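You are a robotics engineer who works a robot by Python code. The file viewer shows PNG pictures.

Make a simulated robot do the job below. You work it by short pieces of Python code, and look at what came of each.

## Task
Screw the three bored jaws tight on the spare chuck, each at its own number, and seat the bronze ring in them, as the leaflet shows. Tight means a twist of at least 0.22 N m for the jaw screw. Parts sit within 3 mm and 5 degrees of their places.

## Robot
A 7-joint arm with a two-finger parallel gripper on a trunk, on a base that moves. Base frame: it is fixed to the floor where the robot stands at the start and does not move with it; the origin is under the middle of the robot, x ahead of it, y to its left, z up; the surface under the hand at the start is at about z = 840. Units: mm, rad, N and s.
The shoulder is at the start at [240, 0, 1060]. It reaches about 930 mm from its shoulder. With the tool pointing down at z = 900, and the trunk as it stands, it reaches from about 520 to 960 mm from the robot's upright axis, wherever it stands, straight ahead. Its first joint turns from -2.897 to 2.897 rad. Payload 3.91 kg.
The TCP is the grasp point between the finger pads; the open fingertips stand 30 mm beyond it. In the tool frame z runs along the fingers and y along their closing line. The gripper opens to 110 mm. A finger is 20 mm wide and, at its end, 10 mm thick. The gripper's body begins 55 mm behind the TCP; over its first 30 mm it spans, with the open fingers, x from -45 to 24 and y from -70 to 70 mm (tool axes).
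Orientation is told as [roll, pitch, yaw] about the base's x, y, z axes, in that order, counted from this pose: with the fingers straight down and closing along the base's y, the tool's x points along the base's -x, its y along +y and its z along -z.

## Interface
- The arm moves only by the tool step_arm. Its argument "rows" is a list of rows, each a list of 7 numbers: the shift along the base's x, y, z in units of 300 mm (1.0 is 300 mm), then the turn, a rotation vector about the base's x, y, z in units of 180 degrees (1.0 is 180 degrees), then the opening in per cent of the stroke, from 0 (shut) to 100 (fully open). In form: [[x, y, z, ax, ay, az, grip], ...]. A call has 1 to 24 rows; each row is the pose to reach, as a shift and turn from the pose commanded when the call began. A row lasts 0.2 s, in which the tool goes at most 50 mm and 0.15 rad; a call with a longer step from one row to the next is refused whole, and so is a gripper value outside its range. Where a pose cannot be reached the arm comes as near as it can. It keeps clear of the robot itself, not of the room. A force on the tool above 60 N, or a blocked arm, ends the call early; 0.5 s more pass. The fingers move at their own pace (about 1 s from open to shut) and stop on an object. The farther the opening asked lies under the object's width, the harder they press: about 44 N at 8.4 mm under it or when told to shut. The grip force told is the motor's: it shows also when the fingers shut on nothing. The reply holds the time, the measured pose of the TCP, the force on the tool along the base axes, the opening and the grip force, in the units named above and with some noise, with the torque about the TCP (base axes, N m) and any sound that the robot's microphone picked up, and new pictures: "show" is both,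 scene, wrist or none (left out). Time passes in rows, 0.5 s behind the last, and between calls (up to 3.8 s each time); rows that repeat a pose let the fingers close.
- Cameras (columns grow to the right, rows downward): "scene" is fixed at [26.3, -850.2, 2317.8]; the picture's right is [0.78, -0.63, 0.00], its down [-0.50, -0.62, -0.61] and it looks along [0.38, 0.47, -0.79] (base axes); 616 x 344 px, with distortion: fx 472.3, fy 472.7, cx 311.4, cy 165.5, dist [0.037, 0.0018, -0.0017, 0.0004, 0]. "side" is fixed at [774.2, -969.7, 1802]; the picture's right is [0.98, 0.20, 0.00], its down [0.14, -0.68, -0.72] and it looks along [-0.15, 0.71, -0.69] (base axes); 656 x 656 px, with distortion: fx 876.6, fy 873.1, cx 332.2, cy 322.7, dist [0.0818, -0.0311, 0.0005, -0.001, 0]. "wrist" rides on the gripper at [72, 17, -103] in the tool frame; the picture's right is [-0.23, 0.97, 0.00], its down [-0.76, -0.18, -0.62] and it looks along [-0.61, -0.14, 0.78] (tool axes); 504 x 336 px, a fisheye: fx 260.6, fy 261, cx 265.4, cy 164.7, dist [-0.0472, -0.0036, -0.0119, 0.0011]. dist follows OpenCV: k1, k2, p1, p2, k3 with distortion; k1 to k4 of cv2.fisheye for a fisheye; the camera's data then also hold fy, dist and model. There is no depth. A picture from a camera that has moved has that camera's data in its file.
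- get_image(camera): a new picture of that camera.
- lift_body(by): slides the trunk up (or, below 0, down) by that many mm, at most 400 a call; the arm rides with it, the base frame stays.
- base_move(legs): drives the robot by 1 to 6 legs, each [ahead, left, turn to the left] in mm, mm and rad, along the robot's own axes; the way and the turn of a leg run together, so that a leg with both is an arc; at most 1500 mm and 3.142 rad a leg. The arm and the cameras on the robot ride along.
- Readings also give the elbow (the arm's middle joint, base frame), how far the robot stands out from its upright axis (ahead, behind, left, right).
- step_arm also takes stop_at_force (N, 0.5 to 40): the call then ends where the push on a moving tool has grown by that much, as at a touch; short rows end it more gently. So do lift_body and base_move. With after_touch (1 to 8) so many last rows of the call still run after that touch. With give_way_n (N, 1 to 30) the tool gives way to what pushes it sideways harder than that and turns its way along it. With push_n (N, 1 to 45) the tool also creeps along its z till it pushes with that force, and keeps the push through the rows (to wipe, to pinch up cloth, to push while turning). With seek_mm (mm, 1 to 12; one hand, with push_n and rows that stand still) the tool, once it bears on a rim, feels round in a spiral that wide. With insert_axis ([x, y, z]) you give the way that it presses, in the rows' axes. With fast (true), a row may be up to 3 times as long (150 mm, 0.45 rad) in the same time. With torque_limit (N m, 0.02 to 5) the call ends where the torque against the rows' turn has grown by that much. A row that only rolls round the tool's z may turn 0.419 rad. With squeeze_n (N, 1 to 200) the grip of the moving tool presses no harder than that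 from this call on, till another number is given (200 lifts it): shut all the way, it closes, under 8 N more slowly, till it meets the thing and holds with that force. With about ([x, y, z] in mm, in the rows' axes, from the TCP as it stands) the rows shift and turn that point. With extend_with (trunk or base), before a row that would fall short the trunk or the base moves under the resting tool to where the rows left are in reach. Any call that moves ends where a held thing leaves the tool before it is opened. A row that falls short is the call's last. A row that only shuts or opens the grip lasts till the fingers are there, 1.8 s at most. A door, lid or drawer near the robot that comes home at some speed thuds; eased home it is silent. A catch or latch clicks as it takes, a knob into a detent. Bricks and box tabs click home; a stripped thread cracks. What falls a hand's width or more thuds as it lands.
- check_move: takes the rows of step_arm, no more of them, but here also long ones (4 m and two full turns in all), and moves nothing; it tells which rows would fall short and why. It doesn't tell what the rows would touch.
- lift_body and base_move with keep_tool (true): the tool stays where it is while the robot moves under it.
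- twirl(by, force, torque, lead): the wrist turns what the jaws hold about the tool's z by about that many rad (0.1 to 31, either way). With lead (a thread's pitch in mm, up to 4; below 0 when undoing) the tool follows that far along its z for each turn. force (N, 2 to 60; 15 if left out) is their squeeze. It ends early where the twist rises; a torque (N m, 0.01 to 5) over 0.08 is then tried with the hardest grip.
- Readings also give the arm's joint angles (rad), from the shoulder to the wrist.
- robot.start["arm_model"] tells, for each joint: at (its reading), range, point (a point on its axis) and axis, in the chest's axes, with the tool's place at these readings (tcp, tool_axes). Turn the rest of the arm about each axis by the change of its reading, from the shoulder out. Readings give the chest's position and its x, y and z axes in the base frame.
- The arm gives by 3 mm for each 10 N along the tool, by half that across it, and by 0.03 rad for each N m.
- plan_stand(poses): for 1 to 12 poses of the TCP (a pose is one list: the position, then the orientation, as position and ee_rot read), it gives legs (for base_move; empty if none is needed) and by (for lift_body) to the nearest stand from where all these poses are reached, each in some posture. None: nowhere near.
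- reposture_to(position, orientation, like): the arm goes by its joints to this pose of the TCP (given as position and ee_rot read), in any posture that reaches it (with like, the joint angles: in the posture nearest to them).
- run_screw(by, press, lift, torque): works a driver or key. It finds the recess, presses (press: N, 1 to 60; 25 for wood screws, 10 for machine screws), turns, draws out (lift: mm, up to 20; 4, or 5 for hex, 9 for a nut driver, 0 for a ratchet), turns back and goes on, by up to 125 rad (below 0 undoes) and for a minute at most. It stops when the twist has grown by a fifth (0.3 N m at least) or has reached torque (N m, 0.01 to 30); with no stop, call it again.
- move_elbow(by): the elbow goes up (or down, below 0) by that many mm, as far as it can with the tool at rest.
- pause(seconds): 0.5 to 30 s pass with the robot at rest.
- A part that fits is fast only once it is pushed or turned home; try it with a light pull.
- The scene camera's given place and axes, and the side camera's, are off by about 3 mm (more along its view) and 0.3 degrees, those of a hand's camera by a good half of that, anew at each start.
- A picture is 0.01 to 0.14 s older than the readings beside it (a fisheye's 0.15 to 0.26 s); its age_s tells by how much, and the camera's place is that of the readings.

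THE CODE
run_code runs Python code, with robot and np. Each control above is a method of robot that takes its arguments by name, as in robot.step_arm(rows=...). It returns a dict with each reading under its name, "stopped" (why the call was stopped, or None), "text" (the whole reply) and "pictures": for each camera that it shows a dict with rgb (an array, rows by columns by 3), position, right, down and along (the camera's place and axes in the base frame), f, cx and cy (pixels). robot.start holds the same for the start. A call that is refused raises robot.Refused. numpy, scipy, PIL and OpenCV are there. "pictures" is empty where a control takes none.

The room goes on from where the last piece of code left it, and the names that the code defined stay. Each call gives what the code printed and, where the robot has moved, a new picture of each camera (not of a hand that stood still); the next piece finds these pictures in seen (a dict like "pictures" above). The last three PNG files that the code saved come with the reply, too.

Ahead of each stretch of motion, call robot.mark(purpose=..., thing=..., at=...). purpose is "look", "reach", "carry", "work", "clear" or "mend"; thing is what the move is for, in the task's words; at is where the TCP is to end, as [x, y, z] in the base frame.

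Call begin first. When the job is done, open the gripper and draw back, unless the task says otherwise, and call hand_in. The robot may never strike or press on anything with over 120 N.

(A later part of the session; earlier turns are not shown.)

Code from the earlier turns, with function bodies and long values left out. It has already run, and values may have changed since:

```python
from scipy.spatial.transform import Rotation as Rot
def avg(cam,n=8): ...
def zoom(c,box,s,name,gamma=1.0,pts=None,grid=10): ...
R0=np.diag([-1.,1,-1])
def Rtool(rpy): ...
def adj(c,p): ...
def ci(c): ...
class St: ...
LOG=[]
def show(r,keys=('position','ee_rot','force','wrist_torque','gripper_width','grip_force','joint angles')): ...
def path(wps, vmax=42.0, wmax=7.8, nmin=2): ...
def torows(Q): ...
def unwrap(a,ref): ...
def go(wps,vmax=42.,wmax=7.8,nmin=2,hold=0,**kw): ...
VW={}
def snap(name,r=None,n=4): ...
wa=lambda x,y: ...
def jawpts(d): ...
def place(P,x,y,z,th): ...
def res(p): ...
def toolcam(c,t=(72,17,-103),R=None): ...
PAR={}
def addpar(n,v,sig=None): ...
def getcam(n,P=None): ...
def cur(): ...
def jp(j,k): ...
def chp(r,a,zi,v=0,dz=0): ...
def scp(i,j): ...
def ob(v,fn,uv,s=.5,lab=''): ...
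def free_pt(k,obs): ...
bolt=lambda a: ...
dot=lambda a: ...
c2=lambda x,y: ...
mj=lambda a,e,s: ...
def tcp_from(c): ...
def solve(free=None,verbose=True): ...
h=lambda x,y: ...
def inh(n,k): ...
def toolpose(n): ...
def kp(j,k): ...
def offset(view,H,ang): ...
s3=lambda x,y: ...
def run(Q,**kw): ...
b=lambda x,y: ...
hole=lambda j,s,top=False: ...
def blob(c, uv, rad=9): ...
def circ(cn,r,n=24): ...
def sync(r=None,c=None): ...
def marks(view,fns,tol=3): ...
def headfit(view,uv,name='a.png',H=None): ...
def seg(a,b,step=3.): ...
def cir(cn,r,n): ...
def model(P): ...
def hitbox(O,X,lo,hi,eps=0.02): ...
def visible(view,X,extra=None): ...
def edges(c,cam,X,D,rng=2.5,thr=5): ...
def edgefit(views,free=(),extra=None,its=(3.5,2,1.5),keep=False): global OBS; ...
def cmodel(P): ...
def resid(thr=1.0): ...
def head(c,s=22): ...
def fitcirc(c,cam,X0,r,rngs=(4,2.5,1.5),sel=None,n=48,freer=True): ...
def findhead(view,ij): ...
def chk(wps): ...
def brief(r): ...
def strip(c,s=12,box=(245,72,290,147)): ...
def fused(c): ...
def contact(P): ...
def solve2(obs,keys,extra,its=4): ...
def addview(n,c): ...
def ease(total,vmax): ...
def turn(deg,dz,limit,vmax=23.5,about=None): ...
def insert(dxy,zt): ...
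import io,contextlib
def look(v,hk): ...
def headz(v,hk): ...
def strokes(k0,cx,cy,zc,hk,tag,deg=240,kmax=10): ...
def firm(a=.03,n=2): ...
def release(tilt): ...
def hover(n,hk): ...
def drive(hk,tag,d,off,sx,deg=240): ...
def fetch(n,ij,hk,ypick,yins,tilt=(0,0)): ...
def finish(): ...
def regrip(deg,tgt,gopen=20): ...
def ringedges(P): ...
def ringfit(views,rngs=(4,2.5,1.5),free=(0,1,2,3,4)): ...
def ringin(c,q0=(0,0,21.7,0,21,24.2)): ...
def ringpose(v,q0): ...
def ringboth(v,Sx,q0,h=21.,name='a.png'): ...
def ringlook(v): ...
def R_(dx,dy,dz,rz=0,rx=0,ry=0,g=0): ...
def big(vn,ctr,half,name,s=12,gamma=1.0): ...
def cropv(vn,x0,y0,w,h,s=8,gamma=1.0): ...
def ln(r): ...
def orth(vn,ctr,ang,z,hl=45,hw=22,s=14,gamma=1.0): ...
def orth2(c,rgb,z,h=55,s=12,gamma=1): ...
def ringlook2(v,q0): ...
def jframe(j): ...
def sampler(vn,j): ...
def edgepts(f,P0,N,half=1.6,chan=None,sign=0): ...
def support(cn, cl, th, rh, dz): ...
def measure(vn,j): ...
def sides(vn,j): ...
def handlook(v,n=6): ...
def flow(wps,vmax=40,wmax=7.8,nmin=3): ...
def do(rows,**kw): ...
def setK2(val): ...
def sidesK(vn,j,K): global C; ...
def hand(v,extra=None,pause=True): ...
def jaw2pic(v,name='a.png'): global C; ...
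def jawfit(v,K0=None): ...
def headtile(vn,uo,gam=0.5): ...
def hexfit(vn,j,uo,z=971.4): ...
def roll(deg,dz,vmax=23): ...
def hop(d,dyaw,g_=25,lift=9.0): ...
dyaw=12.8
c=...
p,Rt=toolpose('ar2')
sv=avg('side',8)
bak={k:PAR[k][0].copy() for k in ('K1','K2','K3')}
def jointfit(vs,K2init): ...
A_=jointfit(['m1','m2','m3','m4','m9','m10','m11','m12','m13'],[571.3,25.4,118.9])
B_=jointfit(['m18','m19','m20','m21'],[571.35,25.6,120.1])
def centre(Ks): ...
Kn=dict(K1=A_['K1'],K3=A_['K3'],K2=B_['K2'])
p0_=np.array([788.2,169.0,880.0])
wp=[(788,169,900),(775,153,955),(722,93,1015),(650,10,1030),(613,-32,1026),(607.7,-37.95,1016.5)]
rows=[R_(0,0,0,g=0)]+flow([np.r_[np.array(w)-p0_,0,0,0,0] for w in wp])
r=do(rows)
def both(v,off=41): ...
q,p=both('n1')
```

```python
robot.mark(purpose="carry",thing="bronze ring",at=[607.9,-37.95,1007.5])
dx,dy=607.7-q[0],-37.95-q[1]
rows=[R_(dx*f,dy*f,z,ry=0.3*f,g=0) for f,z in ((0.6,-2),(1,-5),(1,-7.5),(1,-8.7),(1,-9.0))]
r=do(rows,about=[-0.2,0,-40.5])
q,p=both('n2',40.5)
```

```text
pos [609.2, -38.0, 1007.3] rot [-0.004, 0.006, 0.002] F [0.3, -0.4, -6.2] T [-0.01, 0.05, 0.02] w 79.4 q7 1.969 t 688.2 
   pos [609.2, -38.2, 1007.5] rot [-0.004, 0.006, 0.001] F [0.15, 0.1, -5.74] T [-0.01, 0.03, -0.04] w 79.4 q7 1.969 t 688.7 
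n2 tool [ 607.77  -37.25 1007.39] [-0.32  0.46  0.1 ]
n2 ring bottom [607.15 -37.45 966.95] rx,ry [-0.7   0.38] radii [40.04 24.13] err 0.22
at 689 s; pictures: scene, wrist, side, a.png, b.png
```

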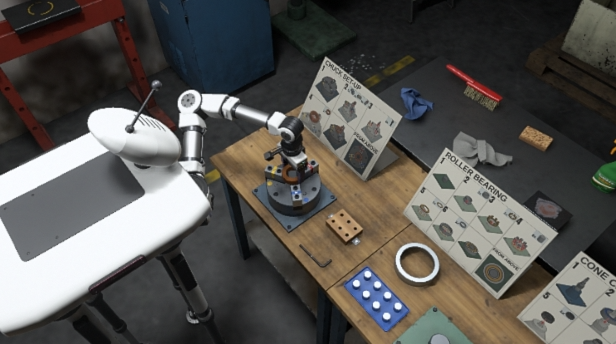

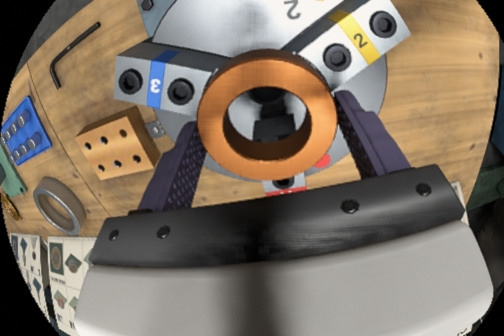

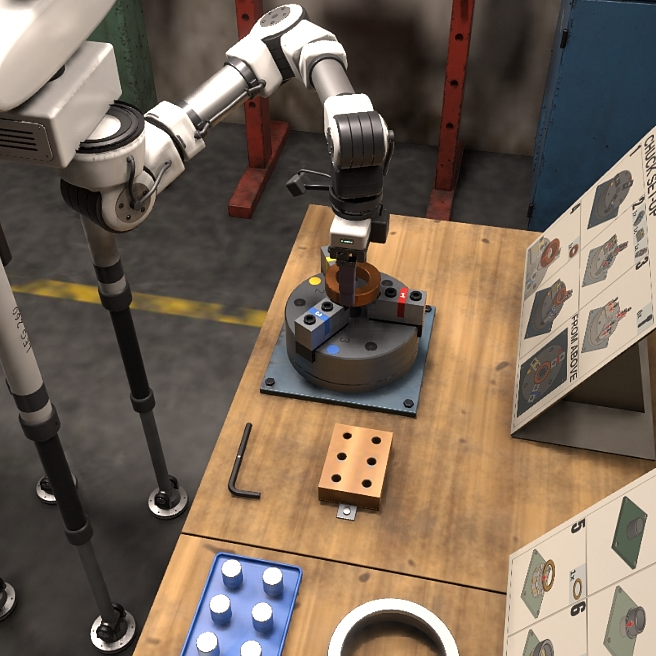

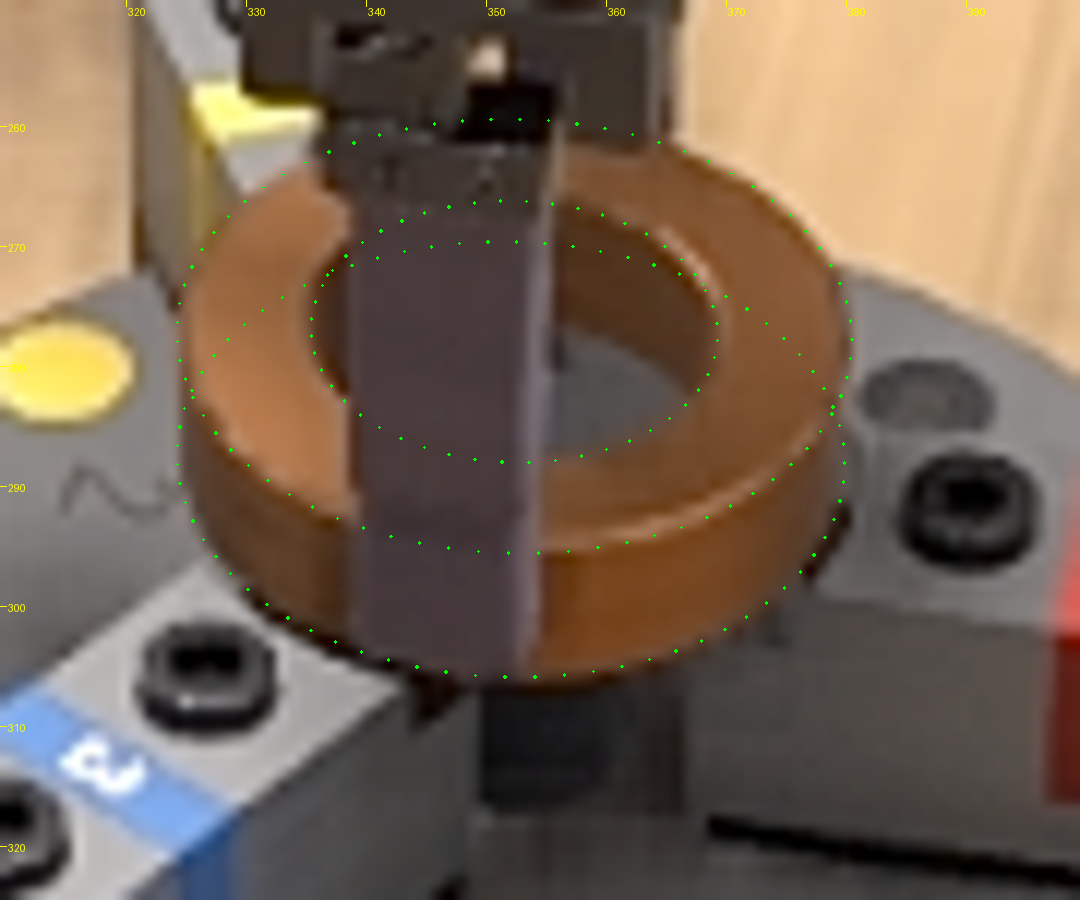

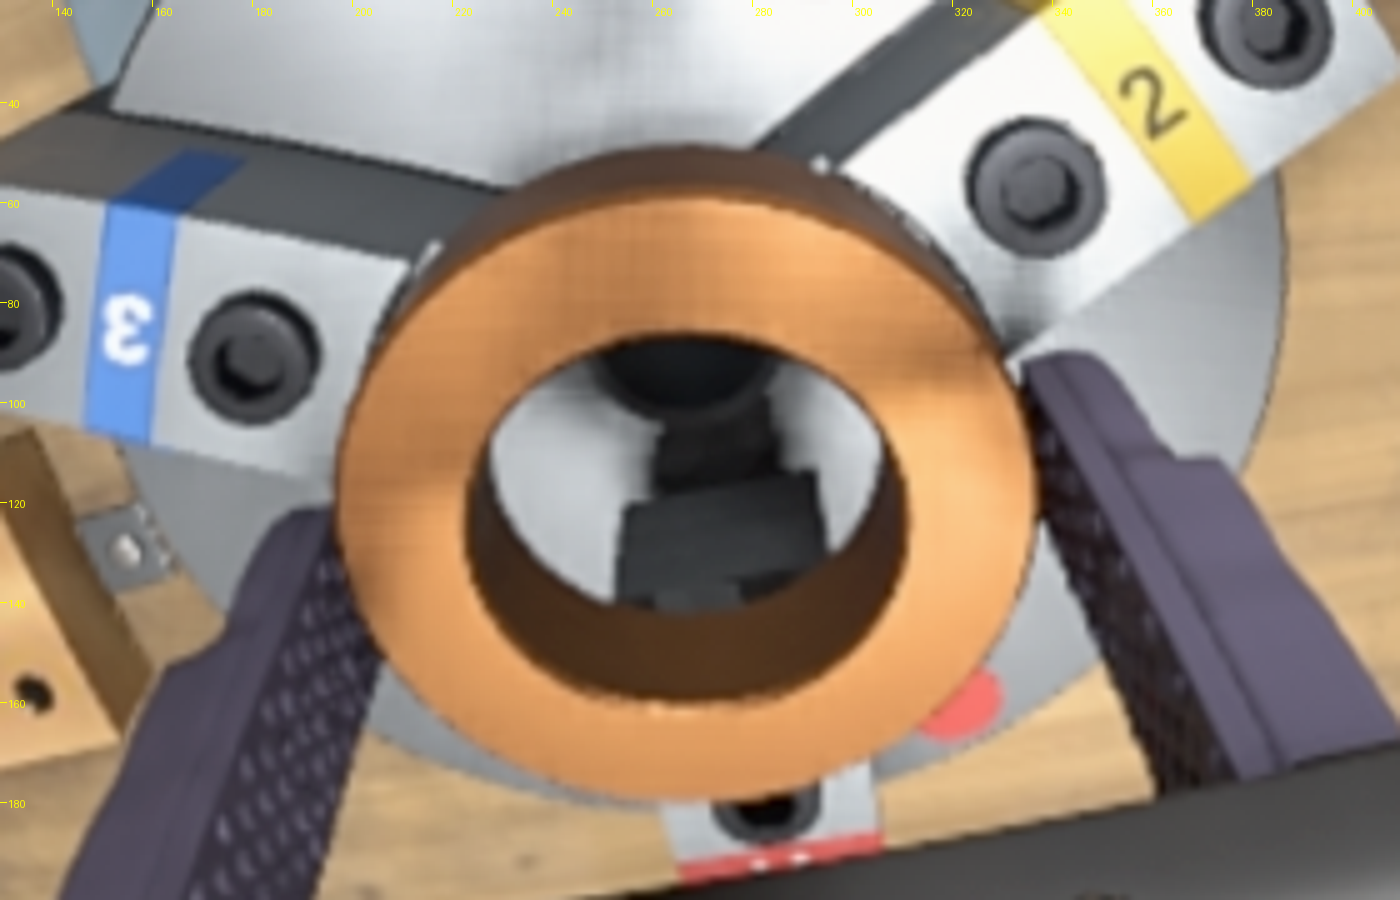

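```python
robot.mark(purpose="carry",thing="bronze ring",at=[608.0,-37.9,997.6])
zs=np.cumsum([0.3,0.4,0.5,0.5,0.5,0.5,0.6,0.7,0.8,0.9,1,1,1,0.9,0.8,0.7,0.6,0.6]);print(zs[-1])
rows=[R_(0.45*min(1,(i+1)/2),-0.4*min(1,(i+1)/2),-z,rx=0.3*min(1,(i+1)/2),ry=-0.1*min(1,(i+1)/2),g=0) for i,z in enumerate(zs)]
r=do(rows,about=[-0.6,-0.2,-40.45],stop_at_force=5)
q,p=both('n3',40.5)
```

```text
12.299999999999999
   pos [608.0, -37.5, 999.1] rot [0.002, 0.001, 0.001] F [0.5, 0.2, -7.0] T [0.02, -0.04, -0.01] w 79.4 q7 1.96 t 692.8 stopped in row 18: the force on the tool changed by as much as was asked; the commanded pose now lies on the row's line, as far along as the tool got
STOP stopped in row 18: the force on the tool changed by as much as was asked; the commanded pose now lies on the row's line, as far along as the tool got
   pos [607.8, -37.3, 999.2] rot [0.0, -0.001, 0.001] F [0.04, -0.51, -5.95] T [-0.05, -0.01, 0.02] w 79.4 q7 1.96 t 693.3 
n3 tool [608.09 -37.97 998.15] [-0.05  0.01  0.06]
n3 ring bottom [607.74 -37.92 957.77] rx,ry [-0.29 -0.34] radii [39.99 24.1 ] err 0.22
at 693 s; pictures: scene, wrist, side, a.png, b.png
```

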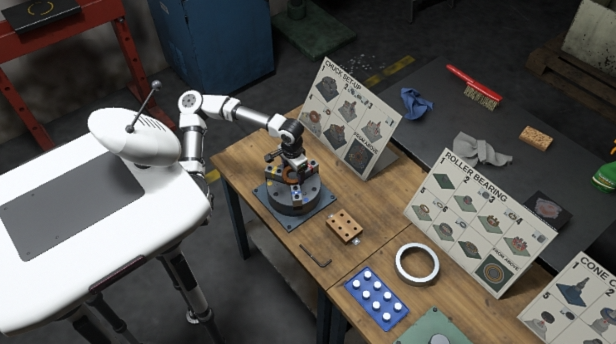

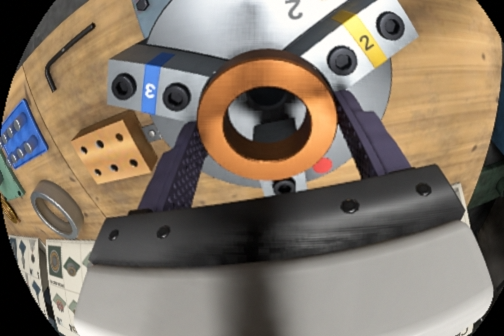

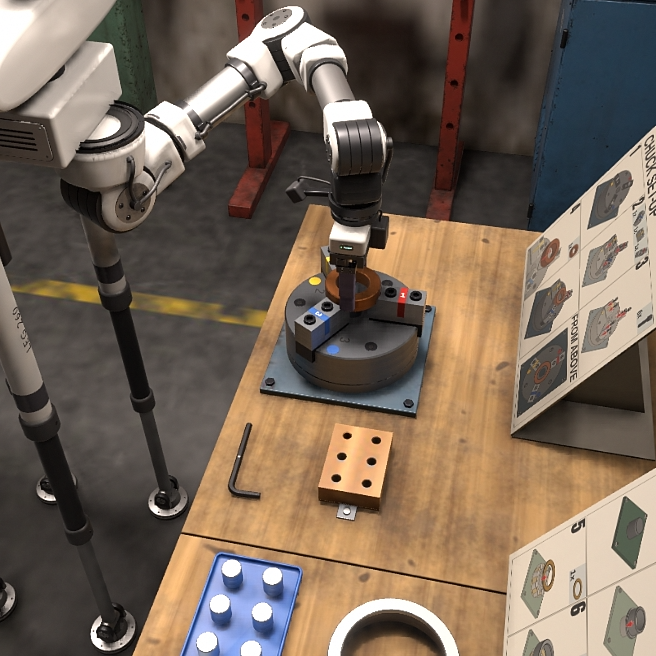

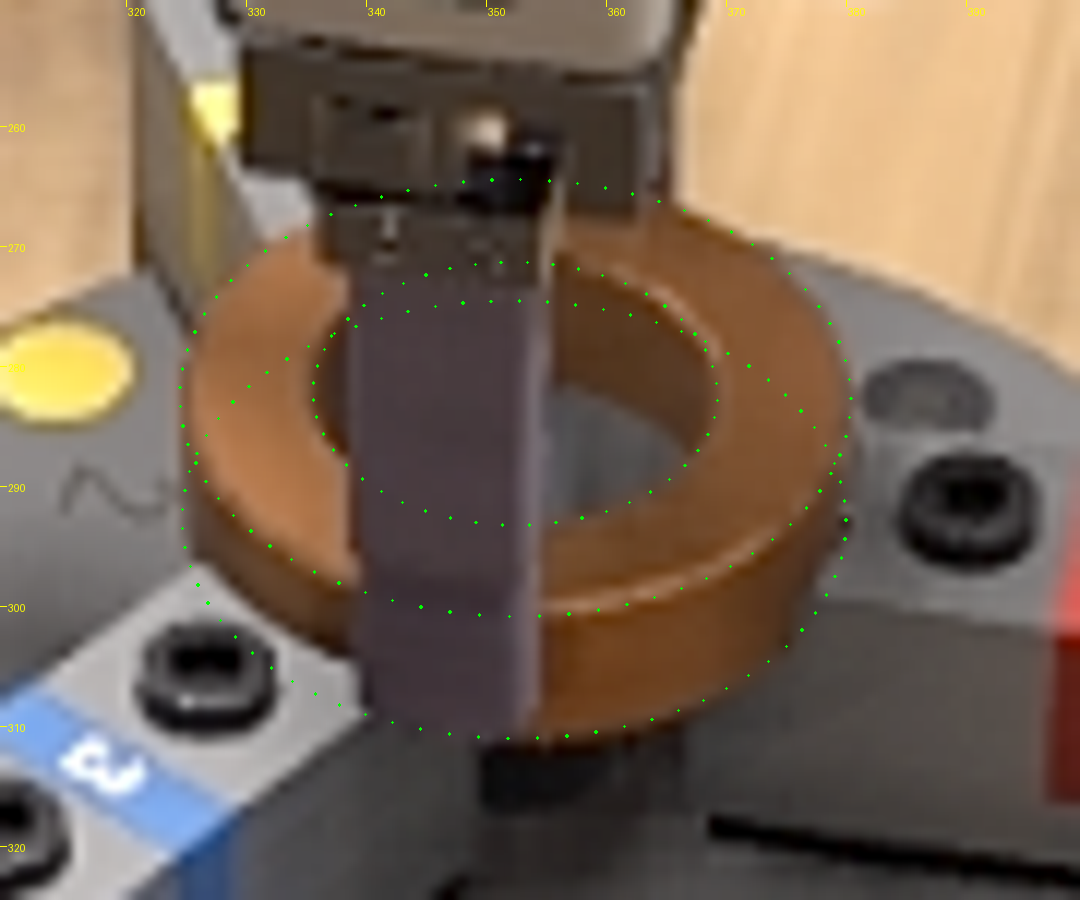

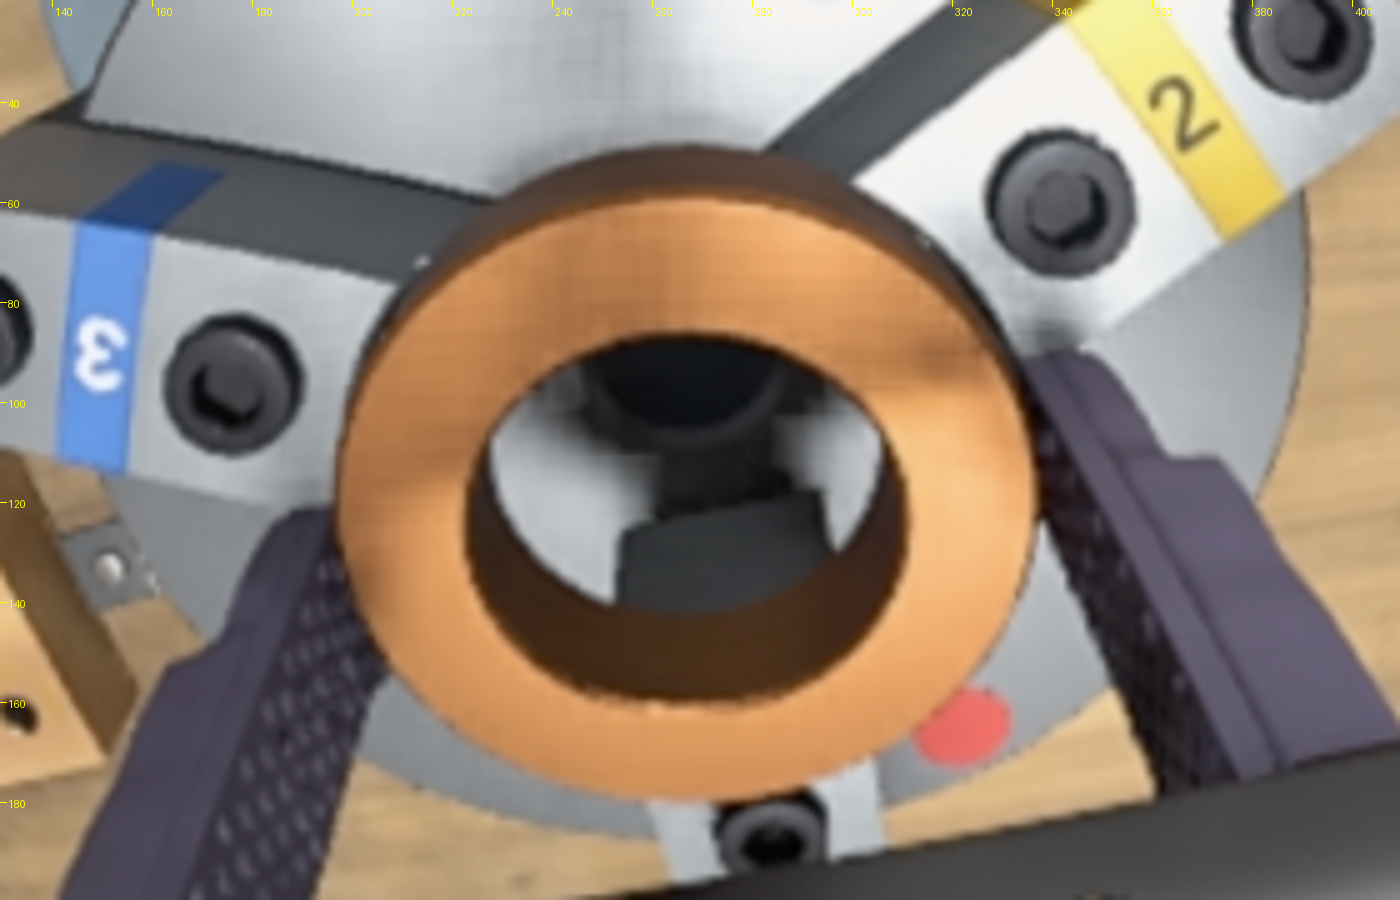

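```python
robot.mark(purpose="work",thing="bronze ring",at=[608.0,-37.9,997.6])
r=do([R_(0,0,z,g=0) for z in (-1.2,-2.6,-3.8,-4.5,-4.5)])
robot.mark(purpose="clear",thing="bronze ring",at=[590,-38,1075])
rows=[R_(0,0,2,g=0),R_(0,0,3.3,g=0),R_(0,0,3.3,g=88)]+flow([[0,0,18,0,0,0,88],[-4,0,48,0,0,0,88],[-18,0,82,0,0,0,88]],vmax=25)
r=do(rows)
r=robot.pause(seconds=0.5);LOG.append(r);brief(r)
with contextlib.redirect_stdout(io.StringIO()):
    c=snap('fin',n=10);sync(c=c);addview('fin',c);edgefit(['fin'],extra=([-44,-42,95],[44,42,125]))
p,Rt=toolpose('fin');print(p)
sv=avg('side',10)
q=ringboth('fin',sv,np.array([607.75,-37.95,957.3,0,0,39.9,24.0]))
zoom(c,(160,0,380,160),6,'b.png',0.8,grid=20)
```

```text
pos [607.8, -37.4, 999.1] rot [0.002, -0.001, 0.001] F [3.1, -0.9, 7.3] T [0.05, 0.07, 0.01] w 79.4 q7 1.96 t 694.3 
   pos [589.1, -38.3, 1077.1] rot [0.002, -0.001, 0.001] F [-0.6, 0.2, -0.9] T [-0.01, 0.02, 0.0] w 96.7 q7 1.958 t 696.8 
   pos [589.1, -38.4, 1076.8] rot [0.002, -0.001, 0.001] F [-0.31, 0.12, -0.52] T [0.0, 0.03, 0.01] w 96.7 q7 1.958 t 697.3 
[ 589.17187667  -37.84762265 1076.33673148]
fin ring bottom [607.63 -37.86 958.04] rx,ry [0.14 0.02] radii [40.16 24.3 ] err 0.22
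at 697 s; pictures: scene, wrist, side, a.png, b.png
```

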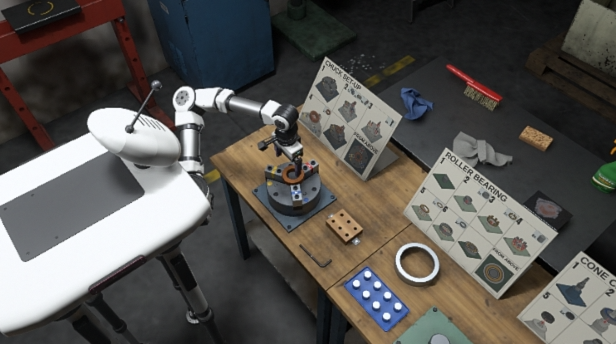

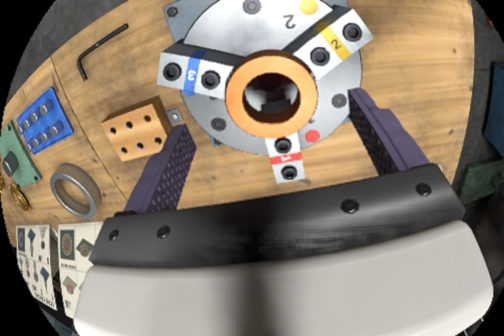

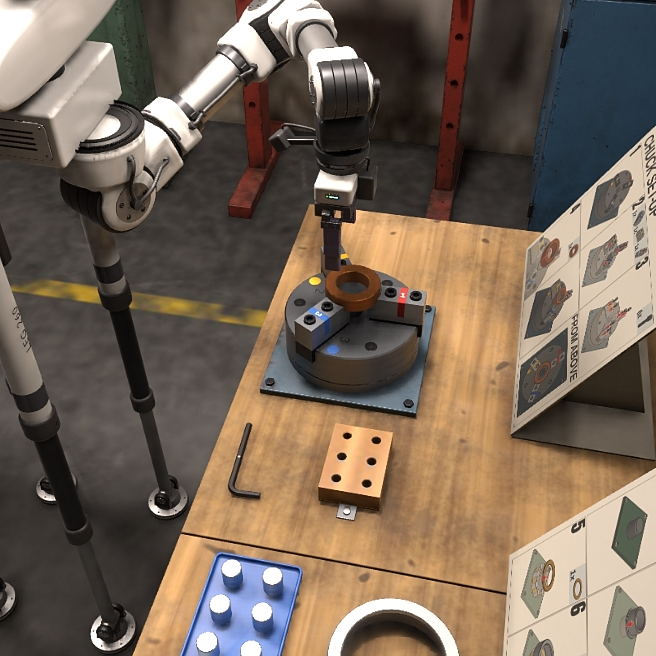

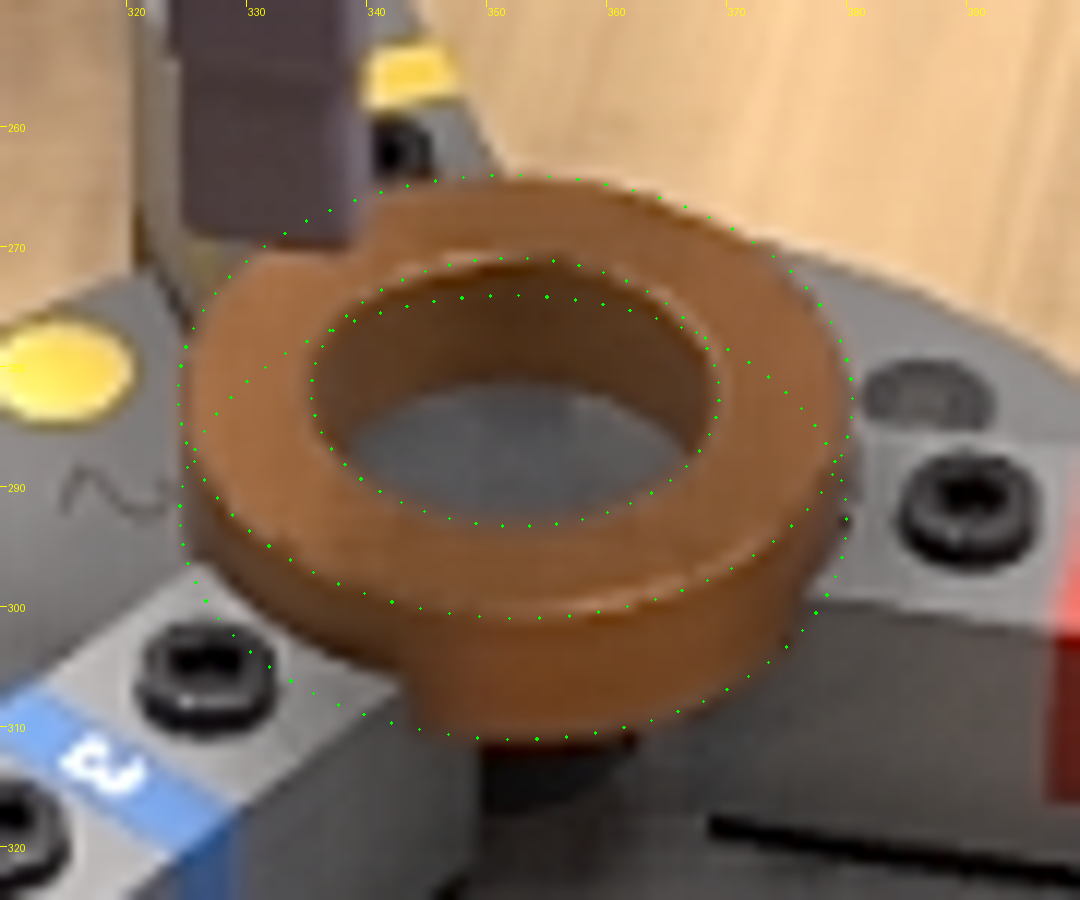

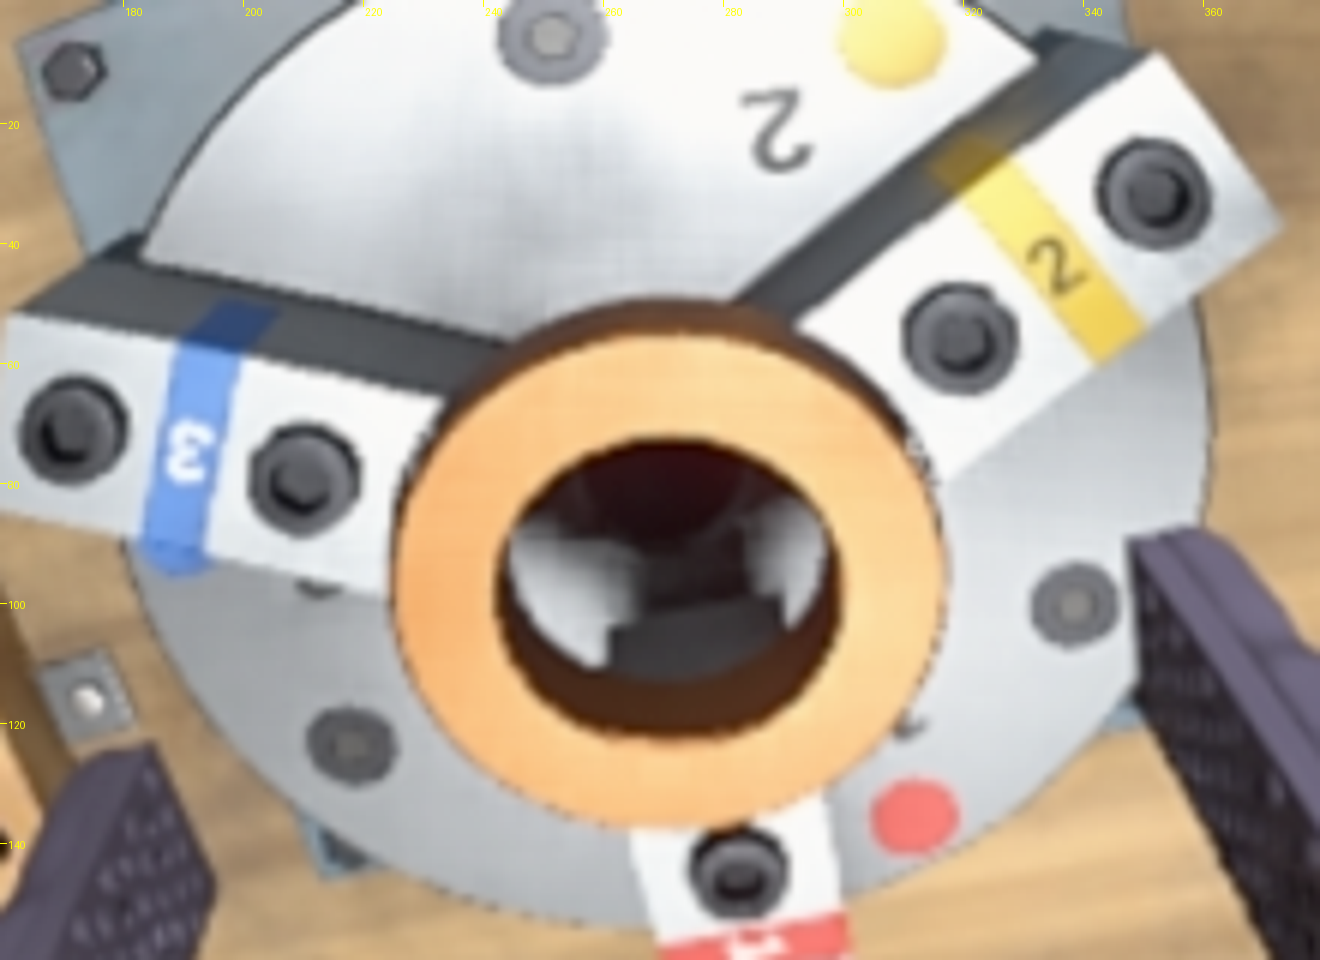

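```python
for i,r_ in enumerate(LOG):
    if r_['clock']<680 and (r_['wrist_torque'][2]>0.2 and r_['gripper_width']<17):
        print(i,'t %.0f'%r_['clock'],r_['position'],'Tz',r_['wrist_torque'][2],'F',r_['force'],'w',r_['gripper_width'])
C=cur()
for j in (1,2,3):
    try:
        o=measure('fin',j);print('jaw',j,np.round(o['scr'],2),'sides',sidesK('fin',j,C['K%d'%j]))
    except Exception as e: print(j,e)
VW['sdf']=dict(rgb=np.clip(sv['rgb'],0,255).astype(np.uint8))
cropv('sdf',280,230,160,150,s=7,gamma=0.7).save('a.png')
```

```text
25 t 208 [581.3, -85.9, 997.9] Tz 0.24 F [-1.4, -2.7, 0.0] w 14.7
34 t 220 [581.9, -85.8, 999.0] Tz 0.3 F [0.2, 0.6, -0.1] w 13.2
35 t 220 [581.9, -85.8, 999.0] Tz 0.28 F [-0.2, 0.2, -0.2] w 13.2
54 t 278 [561.9, -117.8, 998.1] Tz 0.41 F [0.1, -0.4, 0.2] w 13.4
55 t 278 [561.9, -117.8, 998.1] Tz 0.31 F [-0.4, -0.3, 0.1] w 13.4
75 t 337 [663.6, -38.5, 998.4] Tz 0.38 F [-3.0, -2.3, -0.1] w 13.5
76 t 338 [663.6, -38.5, 998.5] Tz 0.28 F [-1.5, -2.3, 0.2] w 13.5
96 t 396 [698.2, -37.7, 997.9] Tz 0.42 F [-1.0, 0.1, 1.1] w 13.5
97 t 397 [698.2, -37.7, 997.9] Tz 0.26 F [0.1, 0.0, 0.0] w 13.5
98 t 397 [698.2, -37.7, 997.9] Tz 0.27 F [-0.2, 0.3, -0.1] w 13.5
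99 t 398 [698.2, -37.7, 997.9] Tz 0.22 F [0.3, -0.1, 0.1] w 13.5
100 t 398 [698.2, -37.7, 997.9] Tz 0.33 F [-0.2, -0.5, 0.2] w 13.5
101 t 399 [698.2, -37.7, 997.9] Tz 0.22 F [-0.3, -0.4, 0.4] w 13.5
102 t 400 [698.2, -37.7, 997.9] Tz 0.23 F [-0.8, -0.4, -0.8] w 13.5
104 t 400 [698.2, -37.7, 997.9] Tz 0.26 F [0.2, 0.3, -0.3] w 13.5
106 t 402 [698.4, -37.6, 997.9] Tz 0.42 F [0.4, -0.9, 0.6] w 13.6
107 t 403 [698.7, -37.5, 997.9] Tz 0.43 F [-0.3, -1.5, -0.2] w 14.6
108 t 404 [698.2, -37.7, 997.9] Tz 0.33 F [0.4, 0.4, -0.1] w 14.7
109 t 405 [698.2, -37.7, 997.9] Tz 0.25 F [0.7, 0.5, 0.5] w 15.2
131 t 466 [580.1, 9.3, 998.8] Tz 0.49 F [-0.8, 0.5, 0.2] w 13.6
151 t 525 [562.5, 40.2, 997.9] Tz 0.39 F [-0.8, 0.6, 0.6] w 13.9
224 t 664 [561.5, 40.6, 998.6] Tz 0.31 F [-1.6, 0.9, 4.7] w 13.1
225 t 664 [561.5, 40.6, 998.5] Tz 0.25 F [-2.2, 0.5, 3.2] w 13.1
226 t 666 [561.7, 40.5, 998.6] Tz 0.46 F [-1.1, 1.1, 1.0] w 13.5
227 t 666 [561.7, 40.5, 998.6] Tz 0.29 F [-0.7, 0.3, 0.5] w 13.5
232 t 677 [580.1, 9.1, 998.2] Tz 0.45 F [-1.0, 0.3, 0.5] w 13.5
233 t 678 [580.1, 9.1, 998.2] Tz 0.32 F [0.0, -0.1, -0.4] w 13.5
jaw 1 [-17.99   0.19  18.34   0.08   8.3    3.79] sides [-0.3, -0.02, 0.2, -0.07, -0.06, 0.17]
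jaw 2 [-18.11   0.19  17.86   0.08   8.26   3.57] sides [-0.08, 0.12, 0.14, 0.07, -0.09, 0.05]
jaw 3 [-18.08   0.12  18.01   0.11   8.34   3.62] sides [0.07, 0.15, 0.14, 0.24, 0.06, 0.09]
at 697 s; pictures: a.png
```

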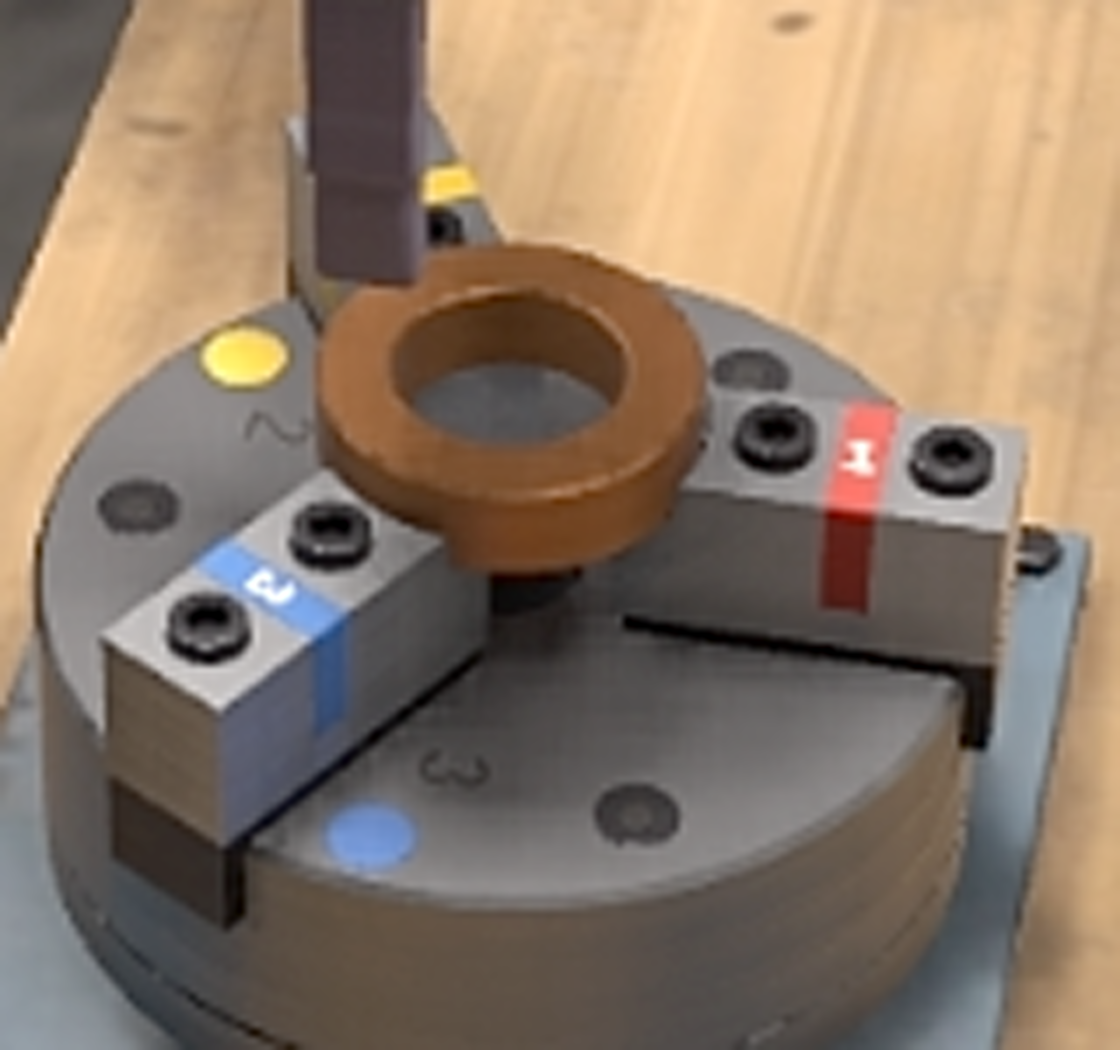

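```python
robot.mark(purpose="clear",thing="bronze ring",at=[565,-38,1135])
rows=flow([[-24,0,59,0,0,0,100]],vmax=25)
print(robot.check_move(rows=rows)['text'][:300])
r=do(rows)
```

```text
every row is in reach
   pos [564.8, -38.1, 1135.0] rot [0.002, -0.001, 0.001] F [-0.2, -0.8, 0.4] T [-0.02, -0.06, 0.01] w 109.3 q7 1.944 t 698.4
at 698 s; pictures: scene, wrist, side
```

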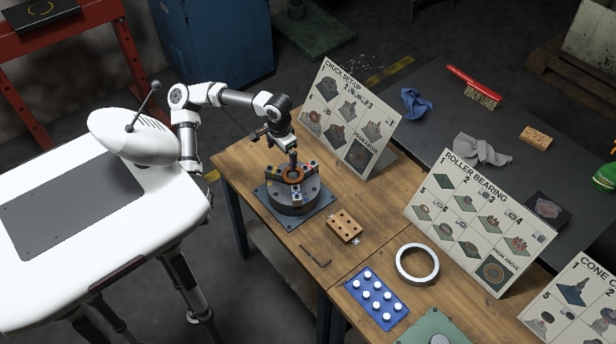

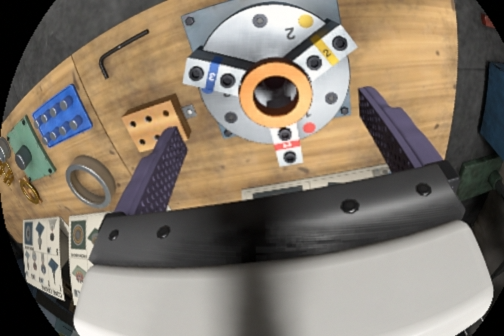

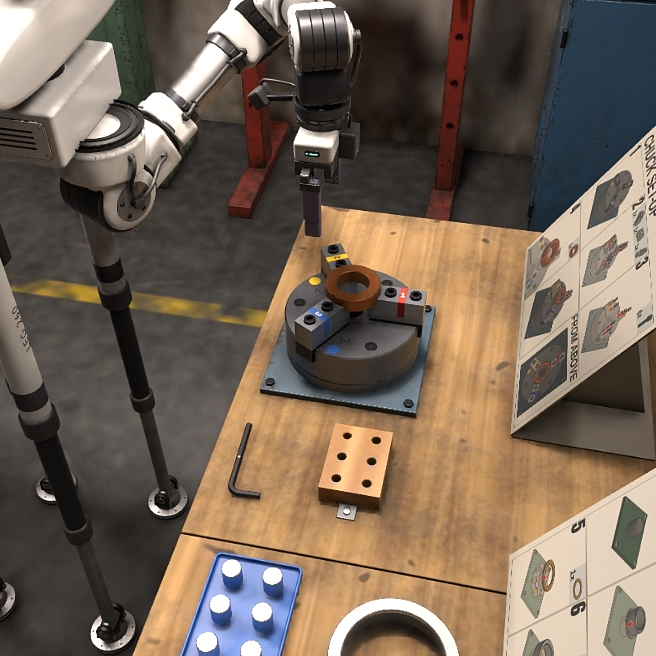

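Request:
hand_in()

```text
Handed in.
```

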